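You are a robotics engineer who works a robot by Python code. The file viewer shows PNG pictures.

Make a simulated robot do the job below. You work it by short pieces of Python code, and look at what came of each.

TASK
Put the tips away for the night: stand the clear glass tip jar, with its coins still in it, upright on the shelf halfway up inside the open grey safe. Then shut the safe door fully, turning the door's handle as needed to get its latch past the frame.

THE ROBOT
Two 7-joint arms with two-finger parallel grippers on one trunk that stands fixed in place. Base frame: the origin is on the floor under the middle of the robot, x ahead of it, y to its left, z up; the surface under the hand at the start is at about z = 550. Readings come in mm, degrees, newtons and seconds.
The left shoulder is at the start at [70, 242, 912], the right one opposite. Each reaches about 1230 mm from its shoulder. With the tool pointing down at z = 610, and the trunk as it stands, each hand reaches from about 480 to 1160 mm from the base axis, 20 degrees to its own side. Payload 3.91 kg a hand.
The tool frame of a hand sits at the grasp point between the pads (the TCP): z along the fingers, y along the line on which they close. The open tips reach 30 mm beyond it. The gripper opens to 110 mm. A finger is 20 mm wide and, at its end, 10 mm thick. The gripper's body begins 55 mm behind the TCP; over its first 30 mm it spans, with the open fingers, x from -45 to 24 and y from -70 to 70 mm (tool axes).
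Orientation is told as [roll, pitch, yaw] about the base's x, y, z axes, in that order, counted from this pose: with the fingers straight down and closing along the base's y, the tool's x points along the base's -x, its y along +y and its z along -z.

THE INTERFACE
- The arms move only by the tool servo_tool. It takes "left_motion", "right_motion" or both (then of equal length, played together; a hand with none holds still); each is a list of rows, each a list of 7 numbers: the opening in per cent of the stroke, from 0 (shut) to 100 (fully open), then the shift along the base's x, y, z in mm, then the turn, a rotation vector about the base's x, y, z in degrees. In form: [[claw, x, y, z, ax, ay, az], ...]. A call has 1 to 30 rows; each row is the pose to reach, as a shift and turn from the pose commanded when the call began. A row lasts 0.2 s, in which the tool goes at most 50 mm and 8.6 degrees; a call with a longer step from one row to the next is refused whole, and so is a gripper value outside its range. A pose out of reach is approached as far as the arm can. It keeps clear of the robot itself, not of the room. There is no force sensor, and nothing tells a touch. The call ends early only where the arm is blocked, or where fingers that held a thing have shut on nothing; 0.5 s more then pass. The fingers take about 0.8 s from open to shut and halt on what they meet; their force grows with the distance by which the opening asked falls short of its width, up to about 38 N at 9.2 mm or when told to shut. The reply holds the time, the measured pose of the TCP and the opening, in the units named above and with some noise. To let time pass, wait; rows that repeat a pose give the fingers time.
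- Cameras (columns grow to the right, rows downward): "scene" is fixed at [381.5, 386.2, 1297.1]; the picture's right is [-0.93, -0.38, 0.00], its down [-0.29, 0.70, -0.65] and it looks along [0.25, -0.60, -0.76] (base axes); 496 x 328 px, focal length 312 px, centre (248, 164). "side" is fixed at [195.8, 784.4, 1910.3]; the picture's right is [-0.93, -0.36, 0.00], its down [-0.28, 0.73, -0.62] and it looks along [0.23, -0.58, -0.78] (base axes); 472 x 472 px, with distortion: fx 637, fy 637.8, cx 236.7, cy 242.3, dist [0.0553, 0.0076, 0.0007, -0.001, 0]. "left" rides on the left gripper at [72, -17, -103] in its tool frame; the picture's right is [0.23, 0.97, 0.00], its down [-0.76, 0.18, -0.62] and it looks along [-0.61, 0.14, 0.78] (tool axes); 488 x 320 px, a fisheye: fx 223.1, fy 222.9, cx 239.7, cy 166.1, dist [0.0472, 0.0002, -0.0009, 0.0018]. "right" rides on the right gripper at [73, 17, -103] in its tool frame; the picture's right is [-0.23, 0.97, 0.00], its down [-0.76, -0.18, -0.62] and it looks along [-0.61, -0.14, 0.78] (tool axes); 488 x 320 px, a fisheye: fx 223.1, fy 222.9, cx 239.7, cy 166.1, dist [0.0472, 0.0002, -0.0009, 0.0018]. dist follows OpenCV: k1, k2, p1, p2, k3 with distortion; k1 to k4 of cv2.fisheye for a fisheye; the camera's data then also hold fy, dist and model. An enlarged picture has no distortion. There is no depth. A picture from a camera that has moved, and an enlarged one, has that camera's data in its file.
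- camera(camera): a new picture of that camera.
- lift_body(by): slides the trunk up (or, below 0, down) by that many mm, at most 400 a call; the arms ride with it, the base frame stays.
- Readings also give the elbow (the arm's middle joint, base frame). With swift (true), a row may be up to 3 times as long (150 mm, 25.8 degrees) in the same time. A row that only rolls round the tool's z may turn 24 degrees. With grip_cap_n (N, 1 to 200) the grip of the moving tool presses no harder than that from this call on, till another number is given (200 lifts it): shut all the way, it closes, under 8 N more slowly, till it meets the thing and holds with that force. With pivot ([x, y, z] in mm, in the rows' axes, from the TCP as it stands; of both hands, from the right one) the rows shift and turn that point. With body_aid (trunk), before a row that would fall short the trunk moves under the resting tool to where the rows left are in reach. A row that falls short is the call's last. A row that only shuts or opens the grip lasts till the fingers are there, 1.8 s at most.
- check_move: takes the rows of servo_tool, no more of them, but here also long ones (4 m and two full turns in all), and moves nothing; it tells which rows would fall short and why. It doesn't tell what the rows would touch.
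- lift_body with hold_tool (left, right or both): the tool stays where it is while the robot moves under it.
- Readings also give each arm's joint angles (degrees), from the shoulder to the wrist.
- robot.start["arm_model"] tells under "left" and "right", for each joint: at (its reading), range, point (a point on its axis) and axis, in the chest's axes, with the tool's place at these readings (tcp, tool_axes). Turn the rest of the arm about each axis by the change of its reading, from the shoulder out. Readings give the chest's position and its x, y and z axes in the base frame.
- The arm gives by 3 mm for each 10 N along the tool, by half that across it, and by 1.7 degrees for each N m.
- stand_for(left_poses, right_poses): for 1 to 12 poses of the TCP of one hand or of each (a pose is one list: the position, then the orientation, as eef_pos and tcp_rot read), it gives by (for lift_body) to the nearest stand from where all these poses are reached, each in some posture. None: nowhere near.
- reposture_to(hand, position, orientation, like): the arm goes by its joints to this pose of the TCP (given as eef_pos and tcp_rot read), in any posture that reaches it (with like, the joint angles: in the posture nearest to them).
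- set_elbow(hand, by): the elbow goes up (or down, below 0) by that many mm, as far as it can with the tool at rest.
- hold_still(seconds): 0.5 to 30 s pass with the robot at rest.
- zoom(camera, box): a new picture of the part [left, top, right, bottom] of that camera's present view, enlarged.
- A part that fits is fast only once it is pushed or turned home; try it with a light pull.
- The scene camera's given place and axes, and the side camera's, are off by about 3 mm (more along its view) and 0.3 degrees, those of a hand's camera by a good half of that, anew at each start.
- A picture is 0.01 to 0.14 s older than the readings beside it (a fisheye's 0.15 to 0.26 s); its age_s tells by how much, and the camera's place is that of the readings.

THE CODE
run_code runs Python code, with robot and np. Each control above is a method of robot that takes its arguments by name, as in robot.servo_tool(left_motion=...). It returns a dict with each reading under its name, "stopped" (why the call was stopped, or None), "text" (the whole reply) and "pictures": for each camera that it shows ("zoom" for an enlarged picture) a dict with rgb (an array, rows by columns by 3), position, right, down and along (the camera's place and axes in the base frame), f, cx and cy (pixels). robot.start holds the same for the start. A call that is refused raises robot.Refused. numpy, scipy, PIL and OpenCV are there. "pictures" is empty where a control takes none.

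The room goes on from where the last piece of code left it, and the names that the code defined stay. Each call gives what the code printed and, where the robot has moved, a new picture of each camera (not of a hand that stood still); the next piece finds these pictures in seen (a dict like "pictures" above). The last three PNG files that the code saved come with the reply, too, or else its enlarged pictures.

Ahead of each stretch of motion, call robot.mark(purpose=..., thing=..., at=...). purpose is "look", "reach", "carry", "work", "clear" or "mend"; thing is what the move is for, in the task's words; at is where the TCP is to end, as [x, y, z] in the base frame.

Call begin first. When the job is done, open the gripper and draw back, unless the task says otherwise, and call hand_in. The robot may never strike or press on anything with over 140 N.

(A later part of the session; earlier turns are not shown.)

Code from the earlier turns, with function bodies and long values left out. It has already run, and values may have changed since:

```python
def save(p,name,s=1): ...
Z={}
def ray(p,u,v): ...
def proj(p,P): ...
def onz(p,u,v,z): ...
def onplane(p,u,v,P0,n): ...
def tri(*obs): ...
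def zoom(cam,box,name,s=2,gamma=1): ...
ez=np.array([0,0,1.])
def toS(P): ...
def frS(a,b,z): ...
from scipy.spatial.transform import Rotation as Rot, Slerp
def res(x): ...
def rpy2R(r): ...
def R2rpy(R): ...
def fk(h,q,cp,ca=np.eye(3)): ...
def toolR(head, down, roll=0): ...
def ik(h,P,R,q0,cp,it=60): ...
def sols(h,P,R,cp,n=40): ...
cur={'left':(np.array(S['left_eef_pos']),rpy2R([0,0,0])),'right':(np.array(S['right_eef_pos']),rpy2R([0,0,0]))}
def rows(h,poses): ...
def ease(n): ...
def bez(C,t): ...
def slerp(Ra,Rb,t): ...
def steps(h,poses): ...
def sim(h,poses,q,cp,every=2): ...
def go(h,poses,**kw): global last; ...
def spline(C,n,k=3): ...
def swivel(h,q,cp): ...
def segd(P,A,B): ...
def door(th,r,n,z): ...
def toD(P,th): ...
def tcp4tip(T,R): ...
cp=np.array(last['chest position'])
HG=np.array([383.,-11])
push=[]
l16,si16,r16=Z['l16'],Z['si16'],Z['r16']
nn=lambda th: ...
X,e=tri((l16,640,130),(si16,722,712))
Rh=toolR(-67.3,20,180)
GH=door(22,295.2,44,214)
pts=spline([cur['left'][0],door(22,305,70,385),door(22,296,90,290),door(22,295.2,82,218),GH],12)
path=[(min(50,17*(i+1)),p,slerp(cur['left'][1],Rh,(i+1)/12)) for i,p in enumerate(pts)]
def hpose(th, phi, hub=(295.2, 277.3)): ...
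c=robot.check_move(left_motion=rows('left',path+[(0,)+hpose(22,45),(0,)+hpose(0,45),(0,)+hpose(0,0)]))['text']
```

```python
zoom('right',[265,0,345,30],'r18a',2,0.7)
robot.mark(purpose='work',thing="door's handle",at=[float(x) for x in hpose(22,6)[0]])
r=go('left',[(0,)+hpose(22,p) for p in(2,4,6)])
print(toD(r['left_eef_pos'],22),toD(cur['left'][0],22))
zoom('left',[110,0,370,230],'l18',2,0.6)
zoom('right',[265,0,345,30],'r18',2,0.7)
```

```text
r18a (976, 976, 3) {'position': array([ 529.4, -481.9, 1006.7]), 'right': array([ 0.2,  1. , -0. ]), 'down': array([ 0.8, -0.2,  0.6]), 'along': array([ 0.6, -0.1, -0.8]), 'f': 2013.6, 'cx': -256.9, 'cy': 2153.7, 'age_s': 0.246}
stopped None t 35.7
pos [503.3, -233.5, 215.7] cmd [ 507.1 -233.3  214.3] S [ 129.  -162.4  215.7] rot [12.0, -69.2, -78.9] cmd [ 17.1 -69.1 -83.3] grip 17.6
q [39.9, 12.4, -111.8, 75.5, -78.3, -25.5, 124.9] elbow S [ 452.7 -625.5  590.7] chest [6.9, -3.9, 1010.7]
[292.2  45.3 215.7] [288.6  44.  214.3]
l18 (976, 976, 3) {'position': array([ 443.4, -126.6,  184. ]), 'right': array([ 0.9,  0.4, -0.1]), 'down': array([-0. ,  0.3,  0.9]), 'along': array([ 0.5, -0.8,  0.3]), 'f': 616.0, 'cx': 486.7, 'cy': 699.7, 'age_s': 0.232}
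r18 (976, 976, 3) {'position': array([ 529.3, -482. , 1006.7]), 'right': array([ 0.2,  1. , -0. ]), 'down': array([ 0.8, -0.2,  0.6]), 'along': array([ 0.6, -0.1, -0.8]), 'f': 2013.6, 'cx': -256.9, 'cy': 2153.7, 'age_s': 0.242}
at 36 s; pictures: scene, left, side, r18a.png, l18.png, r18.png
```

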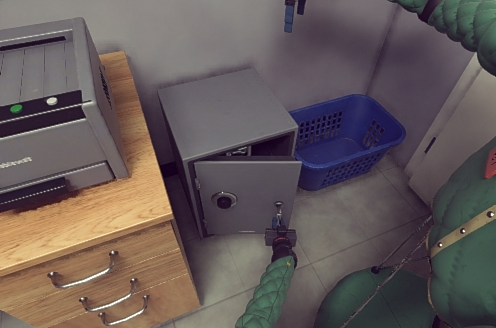

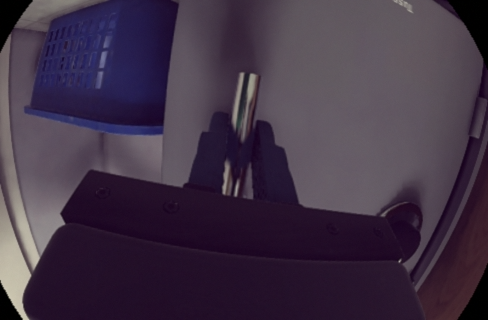

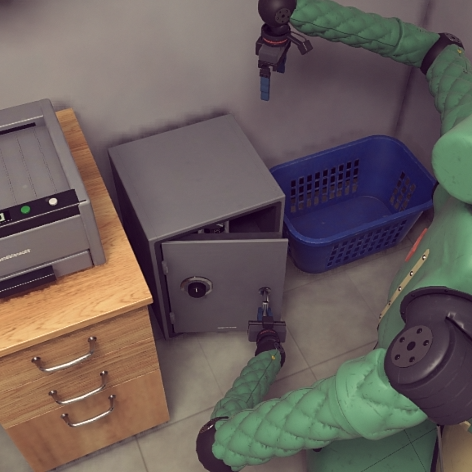

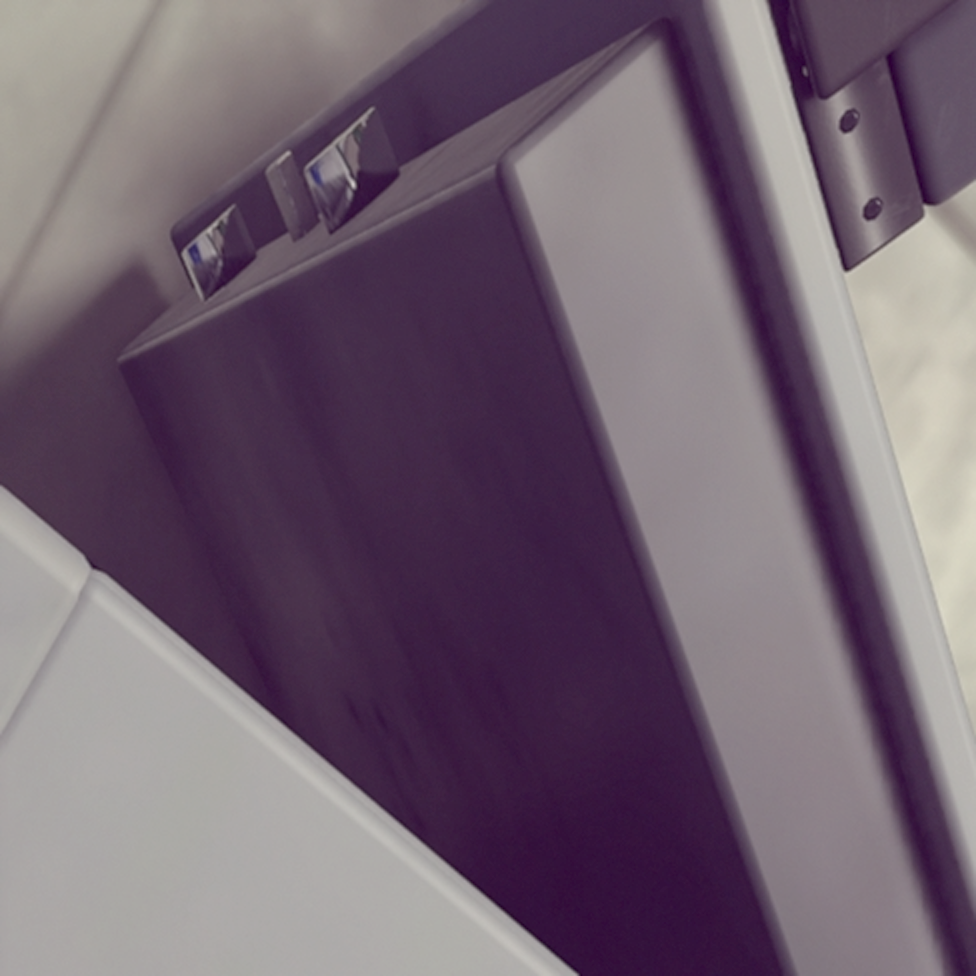

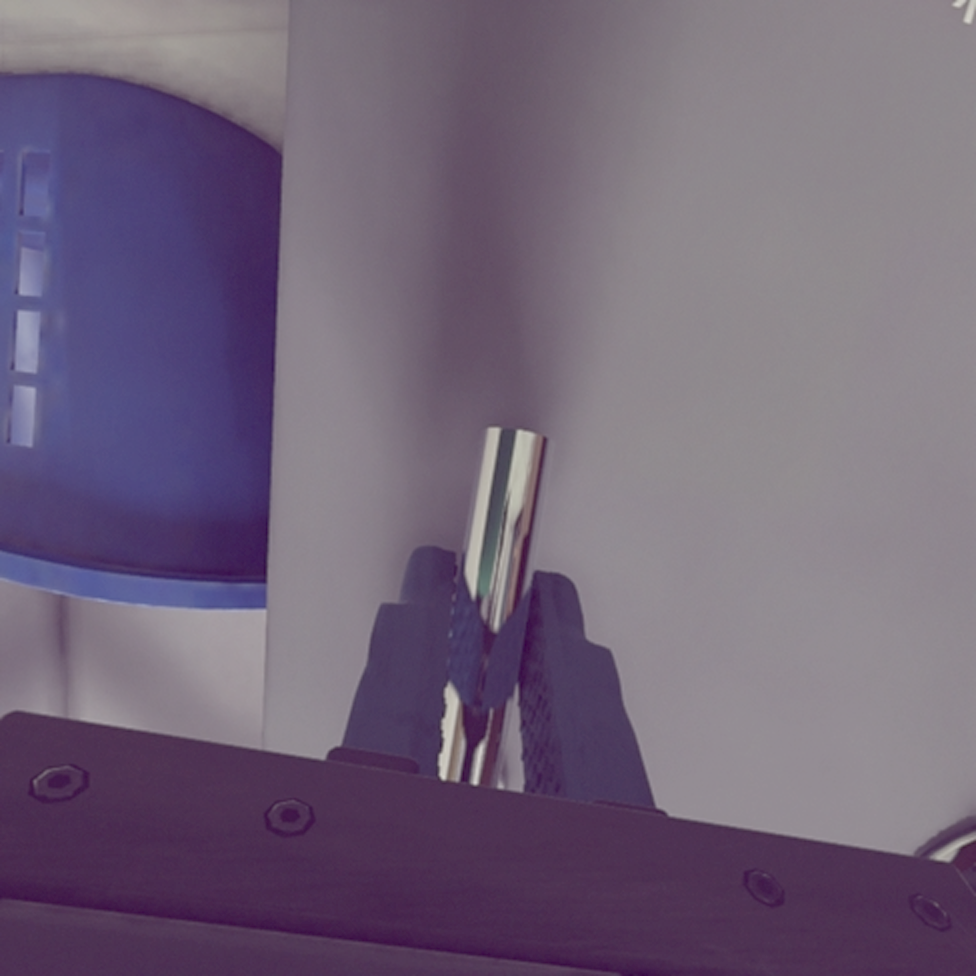

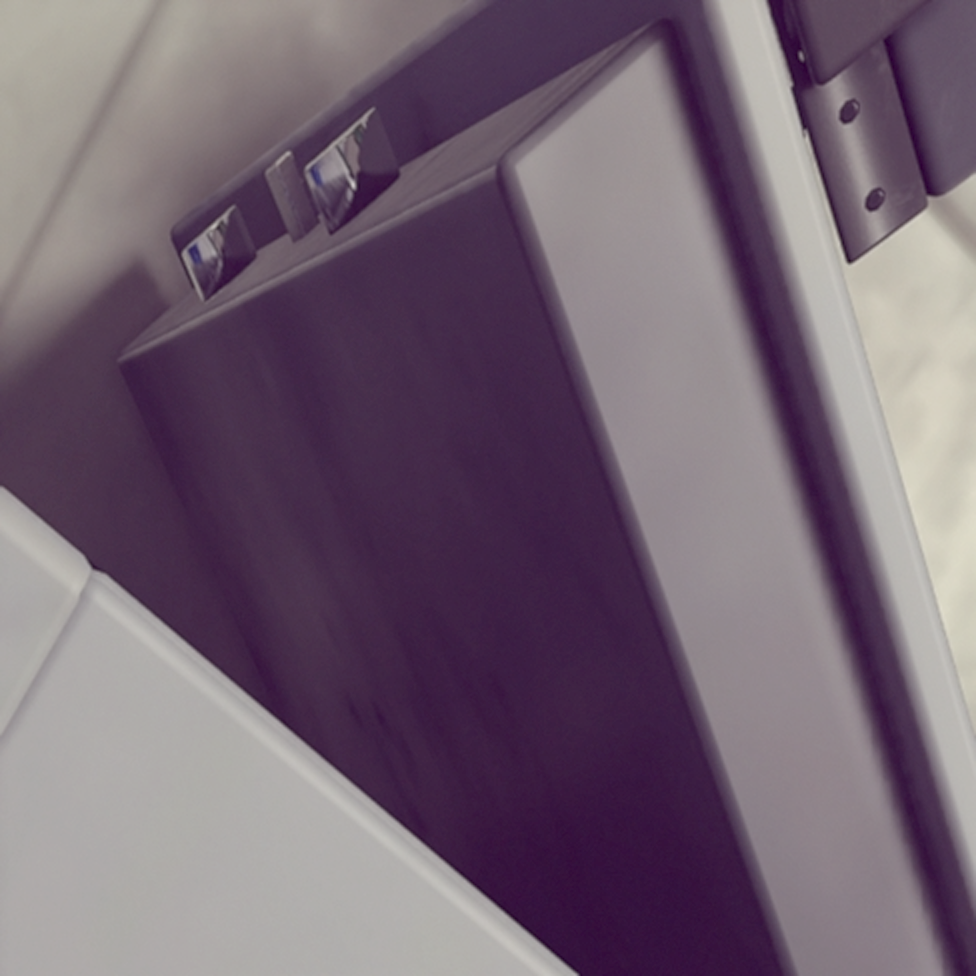

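```python
q0=last['left_joint angles']
for dz in(0,-100,-150,-200,-250):
    print('dz',dz)
    q=q0
    for k in range(1,6): q,e,p=ik('left',*hpose(22,0),q,cp+ez*dz*k/5)
    for th,ph in[(22,0),(22,-15),(17,-30),(12,-45),(10,-55),(0,-55),(0,0)]:
        q,e,p=ik('left',*hpose(th,ph),q,cp+ez*dz);print(th,ph,q,round(e,3),toS(p[3]),round(swivel('left',q,cp)))
print(robot.check_move(left_motion=rows('left',[(0,)+hpose(th,ph) for th,ph in[(22,0),(20,-7),(18,-14),(16,-21),(14,-28),(12,-35),(10,-42),(8,-50),(0,-50),(0,0)]]))['text'])
```

```text
dz 0
22 0 [  39.7   12.  -111.9   74.   -82.2  -24.5  133.3] 0.0 [ 447.9 -625.4  590.7] -13
22 -15 [  40.9   11.5 -113.9   74.   -91.4  -23.   157.4] 0.0 [ 450.5 -617.   596.3] -11
17 -30 [  35.2   11.1 -104.9   72.3  -98.1  -18.5  172. ] 0.051 [ 437.6 -595.3  597.8] -22
12 -45 [  42.2   13.9 -114.9   72.3  -76.3  -26.7  172. ] 0.481 [ 425.4 -695.8  553.4] -4
10 -55 [ 16.   19.1 -74.9  73.6 -97.2  -1.8 172. ] 0.79 [ 434.2 -743.5  549.8] -44
0 -55 [ 17.3   7.1 -74.9  64.1 -96.2 -10.6 172. ] 0.558 [ 366.3 -658.3  533.6] -55
0 0 [ 15.7  -1.2 -71.7  61.5 -75.4 -18.7  98.1] 0.0 [ 235.5 -660.5  495.3] -66
dz -100
22 0 [  45.8   16.3 -112.    89.1  -59.2  -25.6  112. ] 0.0 [ 502.9 -627.8  533.5] -11
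22 -15 [  41.5   17.7 -105.9   89.1  -65.3  -17.   126.8] 0.0 [ 491.1 -656.4  511.2] -18
17 -30 [ 36.3  15.8 -99.4  87.3 -65.9 -13.8 137.8] 0.0 [ 455.2 -665.6  480.8] -27
12 -45 [ 28.8  13.2 -89.5  85.  -70.7  -8.9 149.9] 0.0 [ 402.1 -684.3  443.4] -40
10 -55 [ 19.1  10.8 -76.2  84.  -80.3   0.5 158.2] 0.0 [ 334.4 -720.8  406.5] -56
0 -55 [ 30.5   5.3 -91.6  77.8 -69.2 -20.6 162.3] 0.0 [ 360.3 -620.3  444.3] -41
0 0 [  45.3    2.  -112.8   78.   -40.3  -46.9  107.3] 0.0 [ 412.4 -529.   521. ] -16
dz -150
22 0 [  50.2   17.4 -113.6   95.6  -50.1  -28.2  105.6] 0.0 [ 528.  -617.   513.5] -9
22 -15 [  46.    18.9 -108.1   95.5  -52.4  -19.9  117.2] 0.0 [ 518.3 -644.5  490.4] -15
17 -30 [  40.7   17.1 -101.8   93.8  -50.6  -17.2  126. ] 0.0 [ 484.7 -653.   457.2] -24
12 -45 [ 34.1  14.7 -93.7  91.6 -50.8 -13.7 134.8] 0.0 [ 439.  -667.1  419.6] -34
10 -55 [ 28.9  13.5 -87.2  90.5 -51.8  -9.4 140.2] 0.0 [ 405.1 -684.4  395. ] -42
0 -55 [ 27.6   6.7 -85.2  84.5 -52.  -18.2 140.2] 0.0 [ 355.9 -643.9  383.8] -48
0 0 [  48.3    3.6 -112.    84.7  -35.2  -49.4  102.5] 0.0 [ 436.4 -524.7  490.9] -16
dz -200
22 0 [  54.6   18.1 -114.8  101.5  -42.6  -30.9  101. ] 0.0 [ 549.6 -605.1  495.3] -6
22 -15 [  50.6   19.6 -109.9  101.4  -42.9  -23.   111.1] 0.0 [ 542.1 -631.   471.6] -12
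17 -30 [  45.3   17.9 -103.8   99.7  -40.3  -20.9  119.3] 0.0 [ 510.6 -638.3  435.7] -20
12 -45 [ 38.8  15.7 -96.3  97.5 -39.4 -18.1 127.5] 0.0 [ 468.7 -650.5  395.7] -30
10 -55 [ 34.1  14.7 -90.8  96.5 -39.5 -14.6 132.6] 0.0 [ 440.  -665.2  370.8] -37
0 -55 [ 31.4   7.9 -87.3  90.5 -40.9 -22.7 132.5] 0.0 [ 384.8 -631.1  351.4] -44
0 0 [  51.4    4.6 -111.3   90.7  -30.3  -52.1   98.8] 0.0 [ 457.5 -517.3  463.7] -14
dz -250
22 0 [  58.9   18.6 -115.5  106.9  -36.   -33.5   97.5] 0.0 [ 568.1 -593.4  478. ] -4
22 -15 [  55.    20.2 -110.9  106.8  -35.2  -26.   106.7] 0.0 [ 562.2 -618.   453.4] -9
17 -30 [  49.5   18.5 -104.9  105.1  -32.3  -24.3  114.7] 0.0 [ 532.3 -624.   414.5] -18
12 -45 [ 43.   16.3 -97.7 102.9 -31.  -22.1 122.6] 0.0 [ 492.8 -634.6  371.4] -27
10 -55 [ 38.5  15.4 -92.7 101.8 -30.8 -19.2 127.7] 0.0 [ 466.7 -647.9  345.2] -34
0 -55 [ 35.2   8.7 -88.7  95.9 -32.9 -27.2 127.8] 0.0 [ 409.9 -615.9  320.9] -41
0 0 [  54.8    5.2 -110.7   96.1  -25.6  -54.9   96. ] 0.0 [ 475.9 -507.3  439.4] -13
left hand would fall short: row 7, 8, 9 (row 7: joint 7 at its end (1 is at the shoulder); short by 14.0 mm and 7.0 degrees; another posture of the arm reaches the last pose; with body_aid the robot looks for a place from which the rows are in reach)
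at 36 s; pictures: scene, side
```

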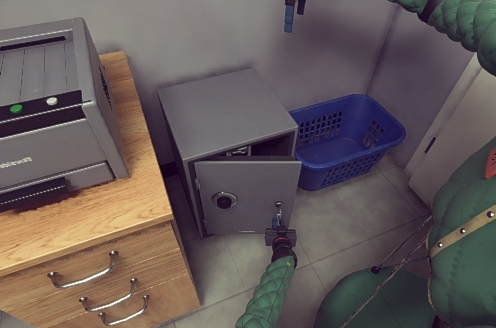

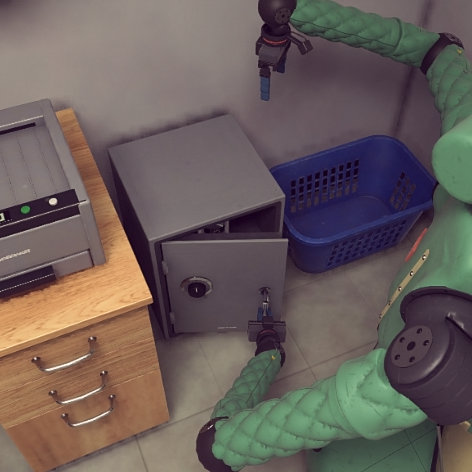

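```python
robot.mark(purpose='work',thing="door's handle",at=[float(x) for x in hpose(22,-10)[0]])
r=go('left',[(0,)+hpose(22,p) for p in(3,-2,-7,-10)])
def lag(r,th):
    Rm=rpy2R(r['left_tcp_rot']);v=Rot.from_matrix(Rm@cur['left'][1].T).as_rotvec(degrees=True)
    print('meas',toD(r['left_eef_pos'],th),'cmd',toD(cur['left'][0],th),'turn lag',round(-v@nn(th),2),v)
lag(r,22)
zoom('left',[110,0,370,230],'l19',2,0.6)
zoom('right',[265,0,345,30],'r19',2,0.7)
```

```text
stopped None t 37.0
pos [502.6, -234.7, 217.0] cmd [ 490.9 -240.1  215. ] S [ 127.7 -162.1  217. ] rot [-22.3, -68.7, -45.4] cmd [-27.3 -67.8 -41.7] grip 19.4
q [40.6, 12.4, -112.5, 75.0, -85.0, -24.0, 143.9] elbow S [ 456.3 -626.   598. ] chest [8.2, -4.6, 1010.7]
meas [293.3  44.4 217. ] cmd [306.2  44.  215. ] turn lag 2.08 [ 0.7 -2.   1. ]
l19 (976, 976, 3) {'position': array([ 433.5, -131.6,  186.5]), 'right': array([ 0.8,  0.4, -0.3]), 'down': array([0.1, 0.4, 0.9]), 'along': array([ 0.5, -0.8,  0.3]), 'f': 616.0, 'cx': 486.7, 'cy': 699.7, 'age_s': 0.228}
r19 (976, 976, 3) {'position': array([ 528.8, -481.4, 1007.5]), 'right': array([0.2, 1. , 0. ]), 'down': array([ 0.8, -0.2,  0.6]), 'along': array([ 0.6, -0.1, -0.8]), 'f': 2013.6, 'cx': -256.9, 'cy': 2153.7, 'age_s': 0.238}
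at 37 s; pictures: scene, left, side, l19.png, r19.png
```

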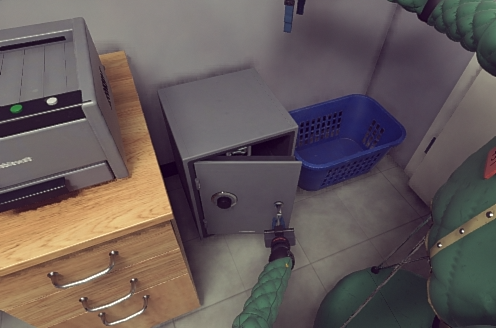

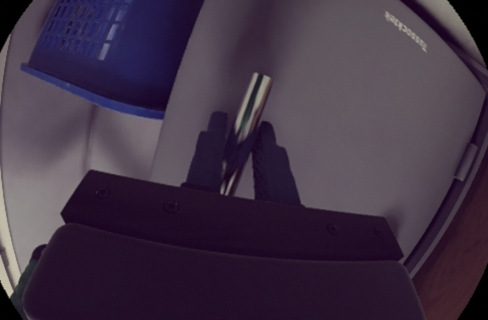

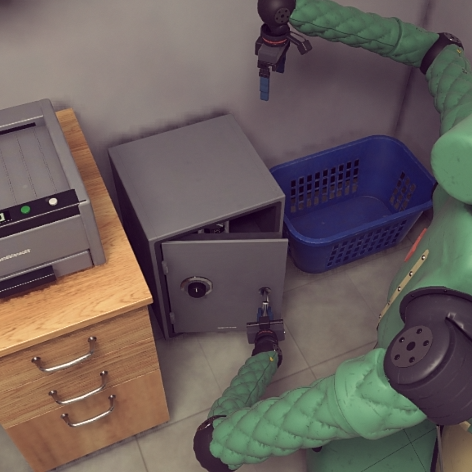

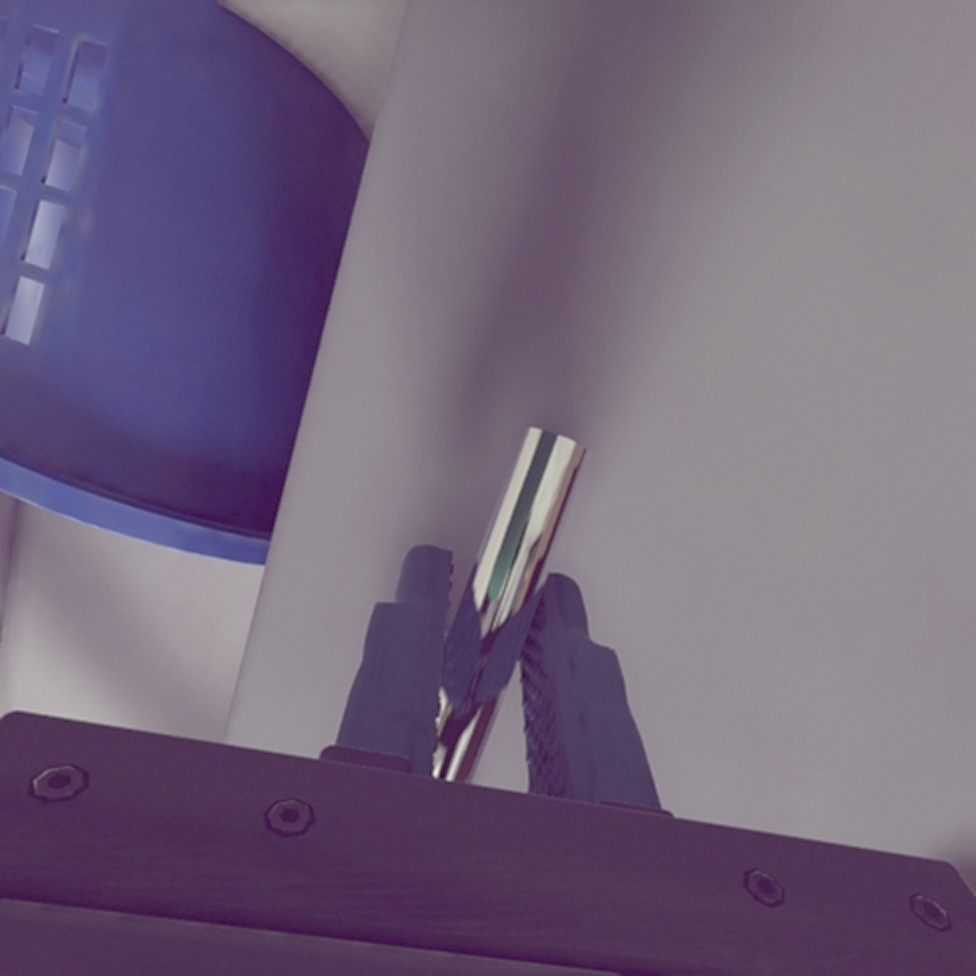

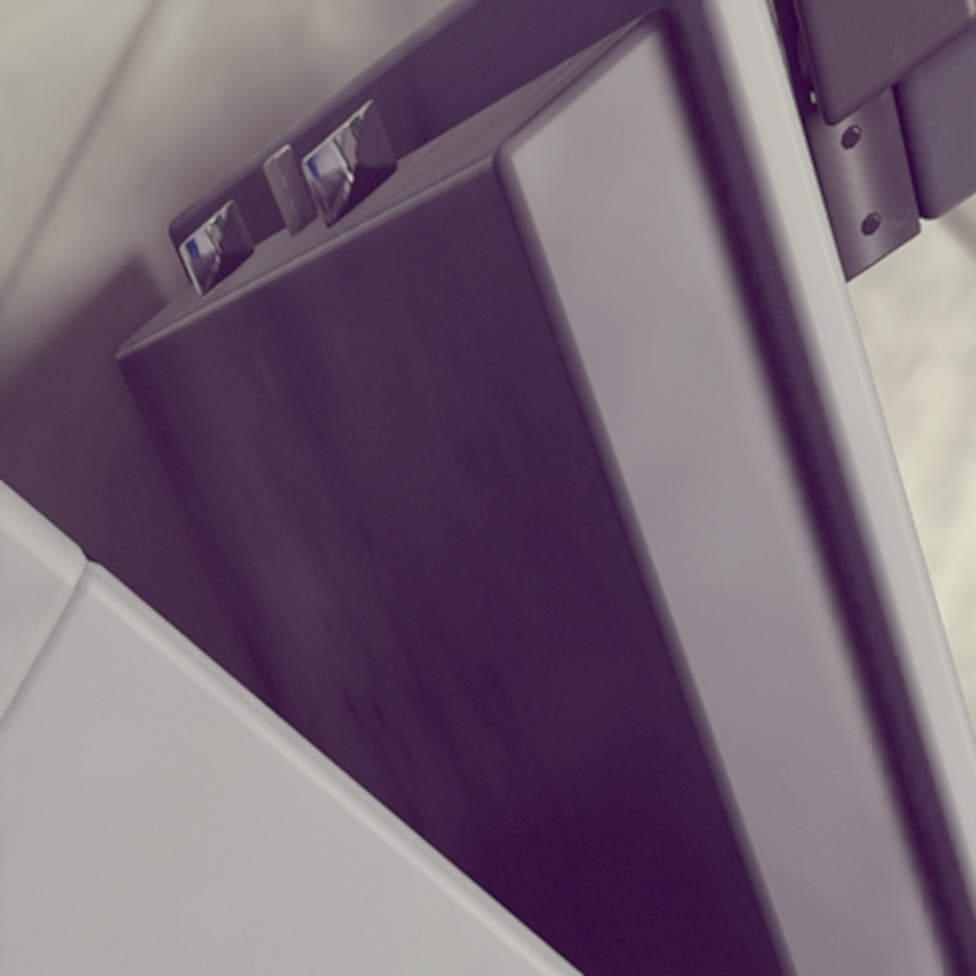

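```python
rccw=last
zoom('scene',[262,192,298,236],'sc19',2,0.7)
robot.mark(purpose='mend',thing="door's handle",at=[float(x) for x in hpose(22,0)[0]])
r=go('left',[(0,)+hpose(22,p) for p in(-5,0)]);lag(r,22)
zoom('left',[110,0,370,230],'l20',2,0.6)
zoom('scene',[262,192,298,236],'sc20',2,0.7)
def edges(p,v,u0,u1):
    g=np.asarray(p['rgb']).astype(float).mean(2)[v-2:v+3].mean(0);return g[u0:u1]
for k,tip in(('l17',(528,436)),('l18',(517,432)),('l19',(556,438))):
    p=Z[k];out=[]
    for v in(300,400,500):
        im=np.asarray(p['rgb']).astype(float);g=(im[v-1:v+2,:,0]).mean(0);d=np.diff(g[200:400]);u=200+np.argmax(d)+.5
        out.append(toD(onplane(p,u,v,door(22,0,-5,0),nn(22)),22))
    print(k,'door edge',out,'tip',toD(onplane(p,*tip,door(22,0,38,0),nn(22)),22))
print(rccw['chest axes'],r['chest axes'])
```

```text
sc19 (656, 992, 3) {'position': array([ 381.5,  386.2, 1297.1]), 'right': array([-0.9, -0.4,  0. ]), 'down': array([-0.3,  0.7, -0.7]), 'along': array([ 0.2, -0.6, -0.8]), 'f': 4655.4, 'cx': 19.5, 'cy': -416.9, 'age_s': 0.123}
stopped None t 38.2
pos [502.7, -235.6, 213.8] cmd [ 501.  -235.8  214. ] S [ 127.1 -161.4  213.8] rot [-0.2, -69.8, -67.1] cmd [ -0.  -70.  -67.3] grip 16.6
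q [39.7, 12.5, -111.3, 75.3, -80.8, -24.3, 131.1] elbow S [ 455.5 -628.2  594.2] chest [6.2, -4.7, 1009.9]
meas [293.6  43.6 213.8] cmd [295.2  44.  214. ] turn lag -0.07 [0.2 0.1 0. ]
l20 (976, 976, 3) {'position': array([ 439.2, -129.4,  183.3]), 'right': array([ 0.9,  0.4, -0.2]), 'down': array([0. , 0.4, 0.9]), 'along': array([ 0.5, -0.8,  0.3]), 'f': 616.0, 'cx': 486.7, 'cy': 699.7, 'age_s': 0.224}
sc20 (656, 992, 3) {'position': array([ 381.5,  386.2, 1297.1]), 'right': array([-0.9, -0.4,  0. ]), 'down': array([-0.3,  0.7, -0.7]), 'along': array([ 0.2, -0.6, -0.8]), 'f': 4655.4, 'cx': 19.5, 'cy': -416.9, 'age_s': 0.119}
l17 door edge [array([348.4,  -5. , 148.9]), array([348.5,  -5. , 171. ]), array([348.5,  -5. , 195.2])] tip [293.   38.  170.4]
l18 door edge [array([349.5,  -5. , 146.4]), array([349.7,  -5. , 168.2]), array([349.9,  -5. , 192.2])] tip [292.6  38.  170.9]
l19 door edge [array([351.4,  -5. , 155.8]), array([351.3,  -5. , 178.7]), array([351.2,  -5. , 203.7])] tip [296.2  38.  170.1]
[[1.0, 0.0005, -0.0073], [-0.0005, 1.0, 0.0039], [0.0073, -0.0039, 1.0]] [[1.0, 0.0, -0.007], [0.0, 1.0, 0.0041], [0.007, -0.0041, 1.0]]
at 38 s; pictures: scene, left, side, sc19.png, l20.png, sc20.png
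```

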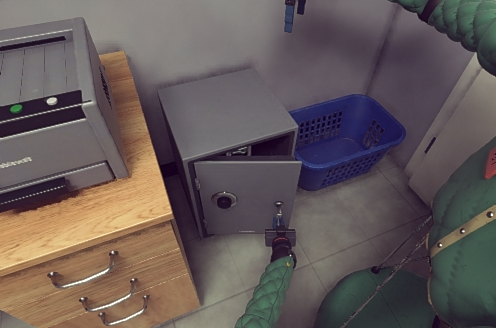

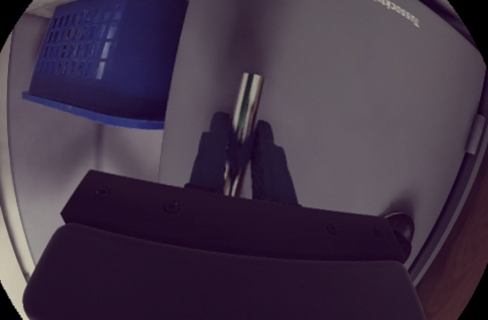

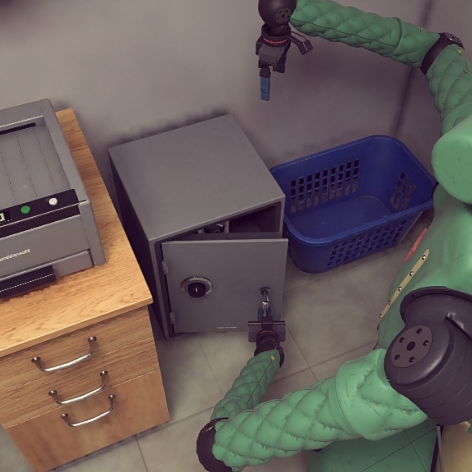

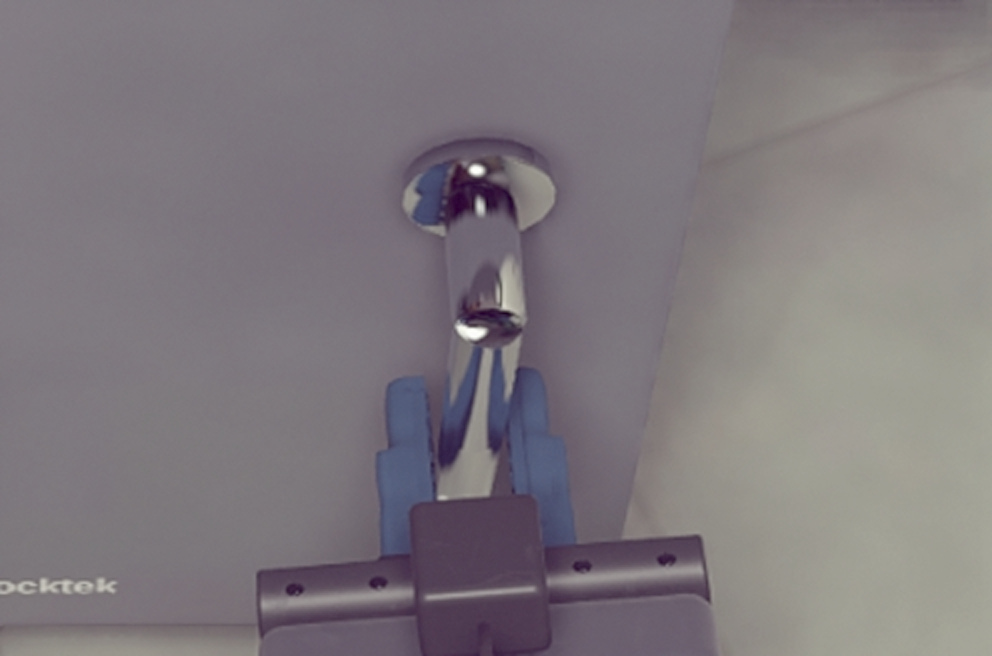

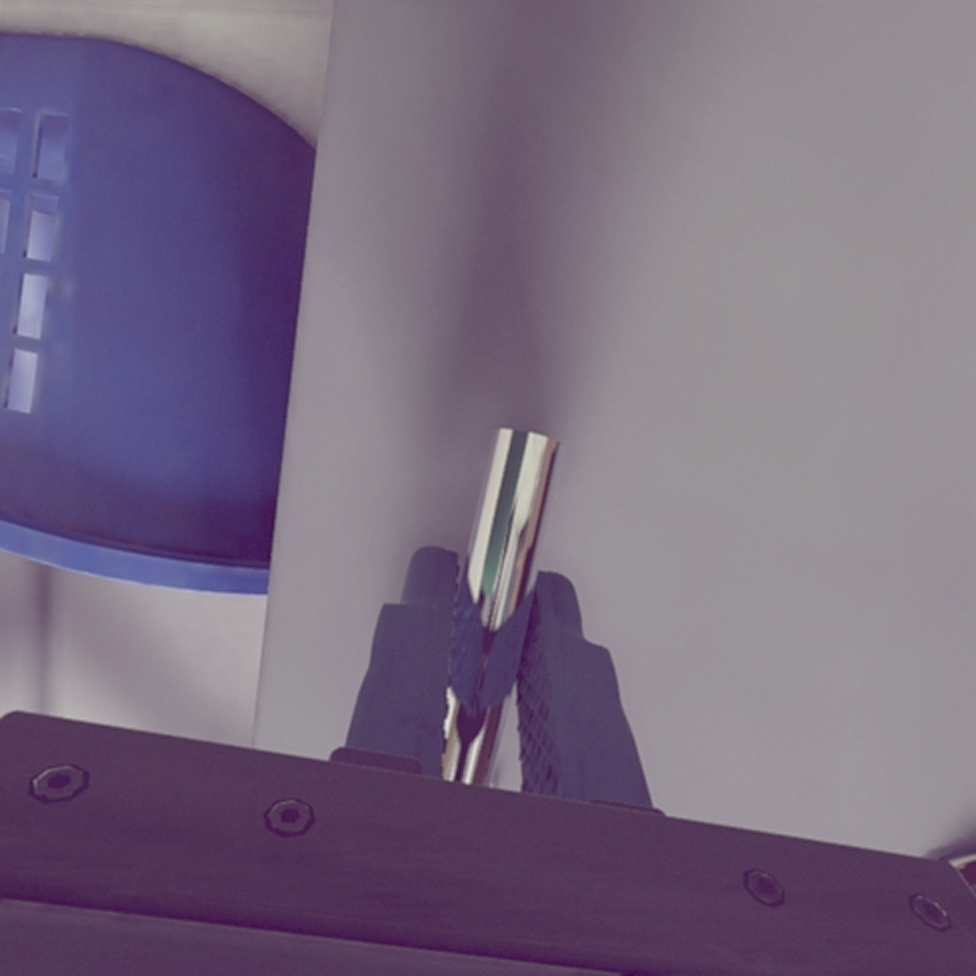

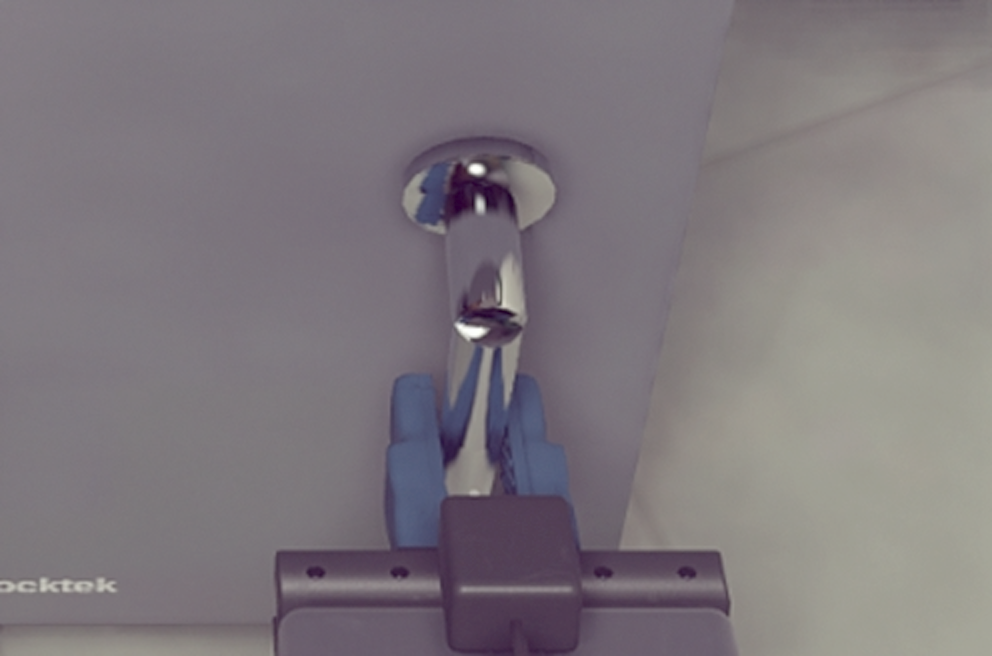

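```python
robot.mark(purpose='work',thing="door's handle",at=[float(x) for x in hpose(22,12)[0]])
r=go('left',[(0,)+hpose(22,p) for p in(3,7,10,12)],grip_cap_n=38);lag(r,22)
zoom('left',[110,0,370,230],'l21',2,0.6)
zoom('scene',[262,192,298,236],'sc21',2,0.7)
```

```text
stopped None t 39.5
pos [509.2, -232.6, 216.3] cmd [ 513.1 -230.7  215.4] S [ 133.9 -158.9  216.3] rot [26.3, -67.5, -92.1] cmd [ 31.8 -66.7 -97. ] grip 16.8
q [39.7, 12.4, -111.5, 75.4, -76.0, -27.1, 117.6] elbow S [ 452.1 -626.9  591.4] chest [6.2, -4.8, 1010.3]
meas [286.4  43.8 216.3] cmd [282.   44.  215.4] turn lag -2.24 [-0.6  2.2 -0.2]
l21 (976, 976, 3) {'position': array([ 453.3, -123.5,  183.1]), 'right': array([ 0.9,  0.5, -0. ]), 'down': array([-0.1,  0.3,  0.9]), 'along': array([ 0.4, -0.8,  0.3]), 'f': 616.0, 'cx': 486.7, 'cy': 699.7, 'age_s': 0.237}
sc21 (656, 992, 3) {'position': array([ 381.5,  386.2, 1297.1]), 'right': array([-0.9, -0.4,  0. ]), 'down': array([-0.3,  0.7, -0.7]), 'along': array([ 0.2, -0.6, -0.8]), 'f': 4655.4, 'cx': 19.5, 'cy': -416.9, 'age_s': 0.132}
at 39 s; pictures: scene, left, side, l21.png, sc21.png
```

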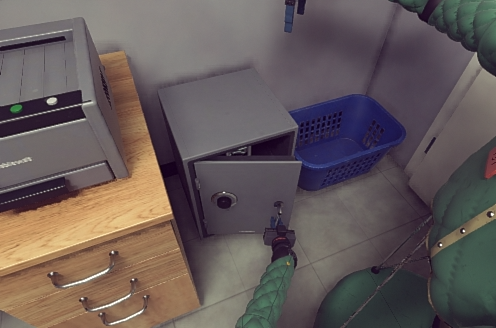

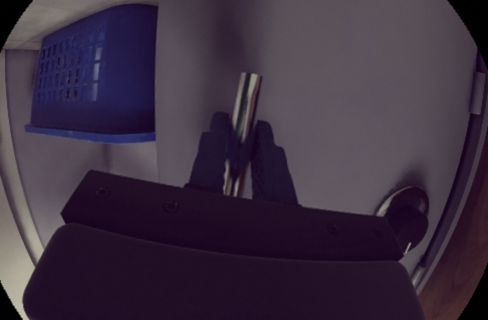

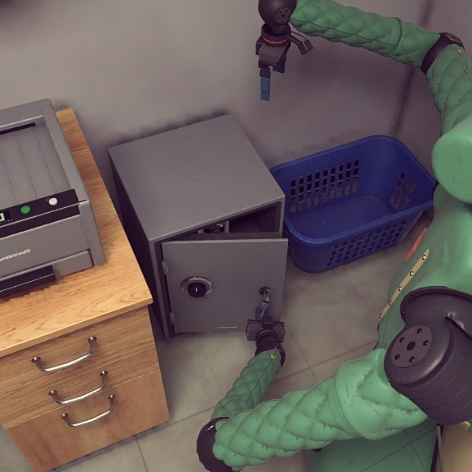

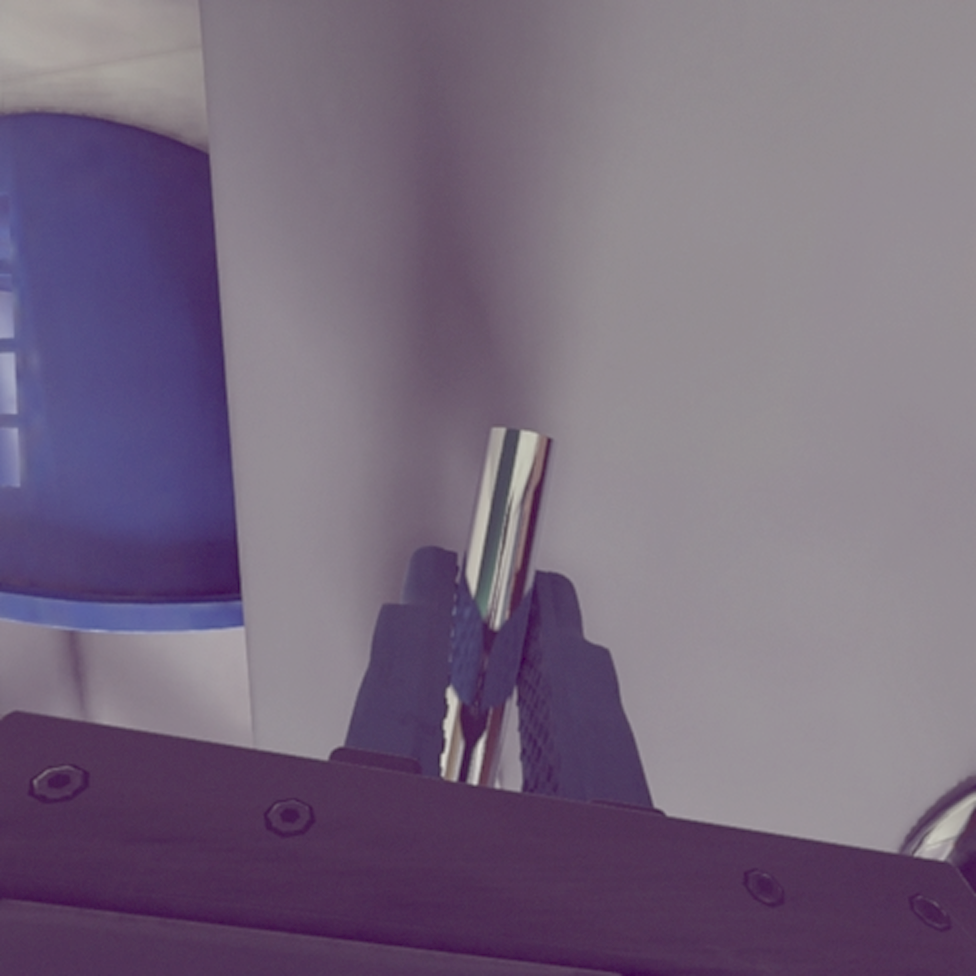

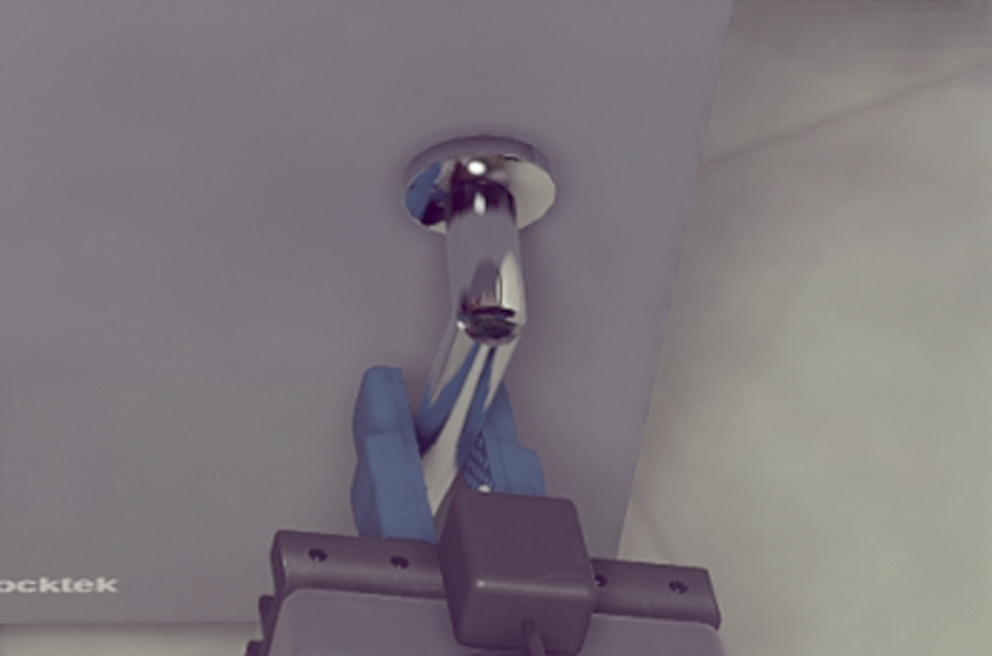

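```python
path=[(0,)+hpose(22-8*t,12+32*t) for t in ease(9)];print(steps('left',path))
robot.mark(purpose='work',thing="door's handle",at=[float(x) for x in path[-1][1]])
r=go('left',path);lag(r,14)
zoom('left',[110,0,370,230],'l22',2,0.6)
zoom('scene',[240,165,310,230],'sc22',2,0.7)
zoom('right',[250,0,335,35],'r22',2,0.6)
```

```text
(np.float64(7.242686813409678), np.float64(5.005698665194309))
stopped None t 41.9
pos [548.9, -254.0, 231.0] cmd [ 551.9 -252.7  231.8] S [ 146.8 -115.7  231. ] rot [68.6, -43.5, -120.5] cmd [  70.2  -42.4 -121.4] grip 16.7
q [38.1, 8.1, -110.3, 72.3, -63.2, -43.8, 77.5] elbow S [ 415.4 -604.2  578.4] chest [6.3, -5.4, 1010.6]
meas [254.5  44.4 231. ] cmd [251.2  44.  231.8] turn lag -1.51 [-0.3  1.6 -0.2]
l22 (976, 976, 3) {'position': array([ 495.5, -143.2,  196.8]), 'right': array([0.7, 0.5, 0.5]), 'down': array([-0.6,  0. ,  0.8]), 'along': array([ 0.4, -0.9,  0.3]), 'f': 616.0, 'cx': 486.7, 'cy': 699.7, 'age_s': 0.229}
sc22 (656, 992, 3) {'position': array([ 381.5,  386.2, 1297.1]), 'right': array([-0.9, -0.4,  0. ]), 'down': array([-0.3,  0.7, -0.7]), 'along': array([ 0.2, -0.6, -0.8]), 'f': 3151.4, 'cx': 224.1, 'cy': -9.5, 'age_s': 0.125}
r22 (976, 976, 3) {'position': array([ 530.1, -481.2, 1007.1]), 'right': array([0.2, 1. , 0. ]), 'down': array([ 0.8, -0.2,  0.6]), 'along': array([ 0.6, -0.1, -0.8]), 'f': 1975.2, 'cx': -101.3, 'cy': 2073.9, 'age_s': 0.24}
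at 42 s; pictures: scene, left, side, l22.png, sc22.png, r22.png
```

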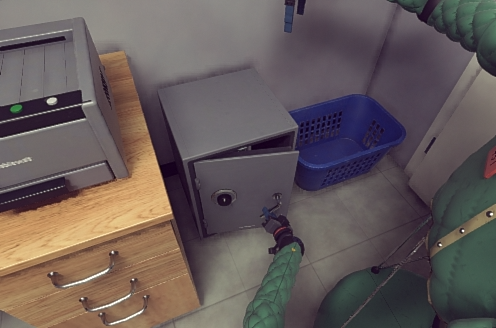

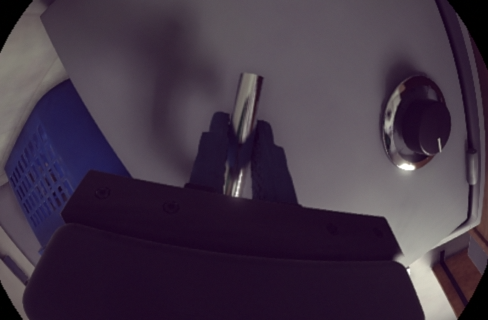

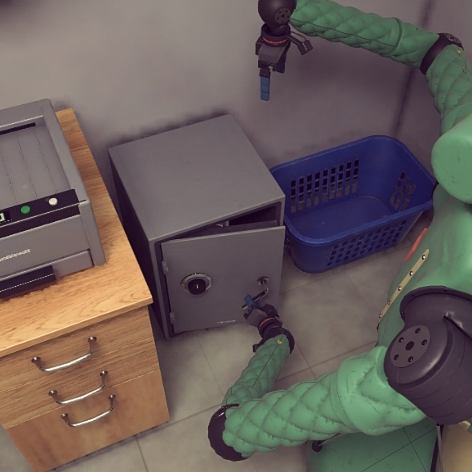

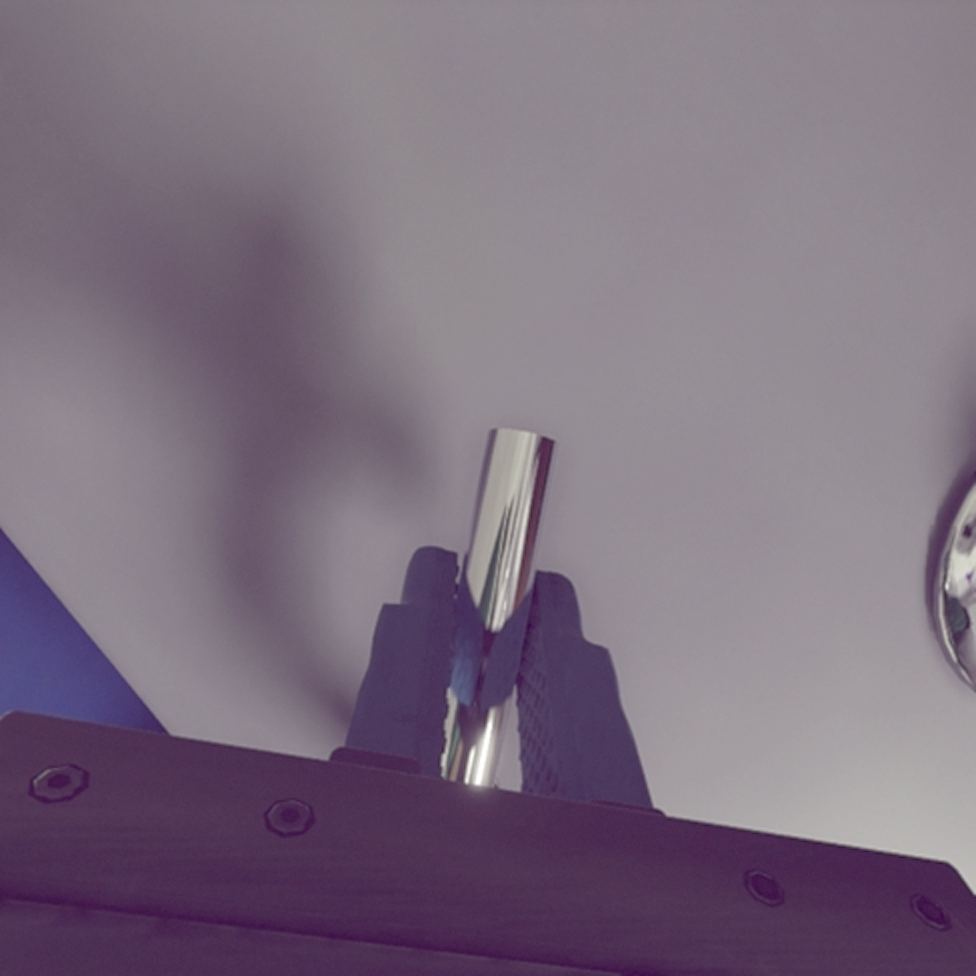

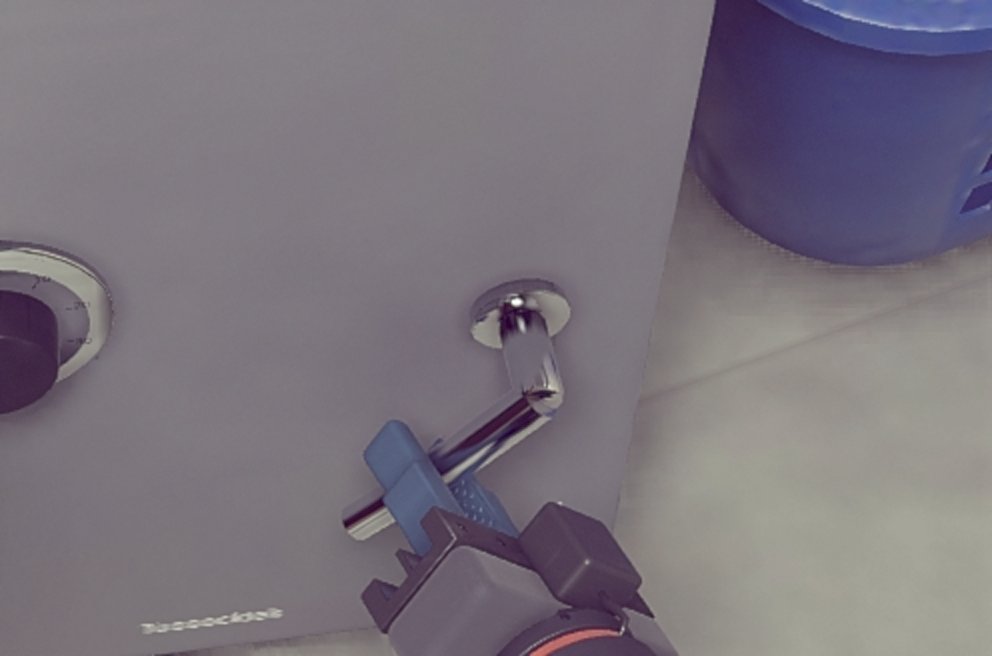

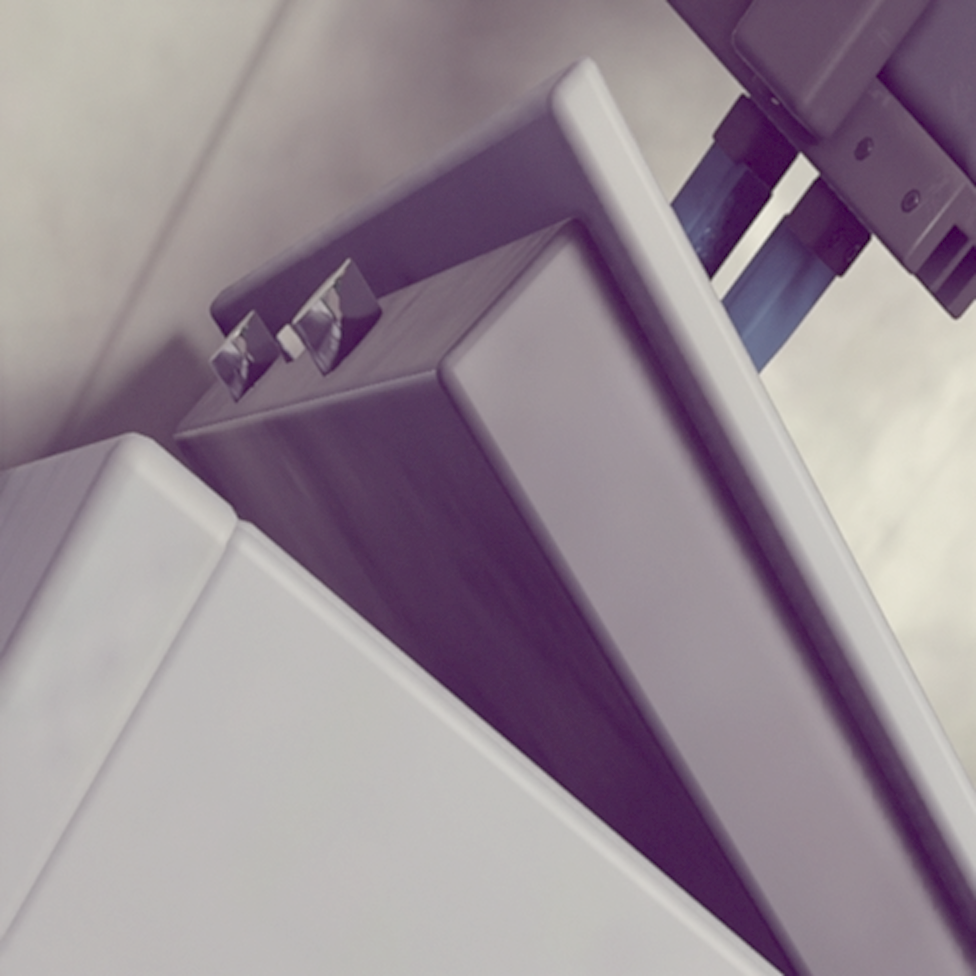

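```python
path=[(0,)+hpose(14-13.7*t,44+9*min(1,t*1.8)) for t in ease(10)]
robot.mark(purpose='work',thing="safe door",at=[float(x) for x in path[-1][1]])
r=go('left',path);lag(r,0.3)
zoom('scene',[175,110,315,245],'sc23',2,0.7)
zoom('side',[150,190,300,340],'si23',2,0.7)
zoom('left',[30,0,460,300],'l23',2,0.6)
```

```text
stopped None t 44.2
pos [581.3, -301.7, 237.9] cmd [ 585.1 -301.8  239.2] S [136.  -59.  237.9] rot [74.0, -35.1, -110.7] cmd [  75.3  -34.3 -110.8] grip 16.6
q [34.5, 0.0, -105.4, 63.5, -56.8, -54.8, 64.5] elbow S [ 346.2 -568.1  558.6] chest [7.4, -5.5, 1011.2]
meas [247.3  46.7 237.9] cmd [244.6  44.  239.2] turn lag -1.13 [-0.3  1.3 -0.6]
sc23 (656, 992, 3) {'position': array([ 381.5,  386.2, 1297.1]), 'right': array([-0.9, -0.4,  0. ]), 'down': array([-0.3,  0.7, -0.7]), 'along': array([ 0.2, -0.6, -0.8]), 'f': 1517.4, 'cx': 511.1, 'cy': 262.9, 'age_s': 0.134}
si23 (944, 944, 3) {'position': array([ 195.8,  784.4, 1910.3]), 'right': array([-0.9, -0.4,  0. ]), 'down': array([-0.3,  0.7, -0.6]), 'along': array([ 0.2, -0.6, -0.8]), 'f': 4011.8, 'cx': 545.7, 'cy': 329.9, 'age_s': 0.106}
l23 (976, 976, 3) {'position': array([ 507.4, -204.7,  207.1]), 'right': array([0.5, 0.6, 0.6]), 'down': array([-0.7, -0.2,  0.7]), 'along': array([ 0.5, -0.8,  0.3]), 'f': 227.6, 'cx': 488.1, 'cy': 488.1, 'age_s': 0.238}
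at 44 s; pictures: scene, left, side, sc23.png, si23.png, l23.png
```

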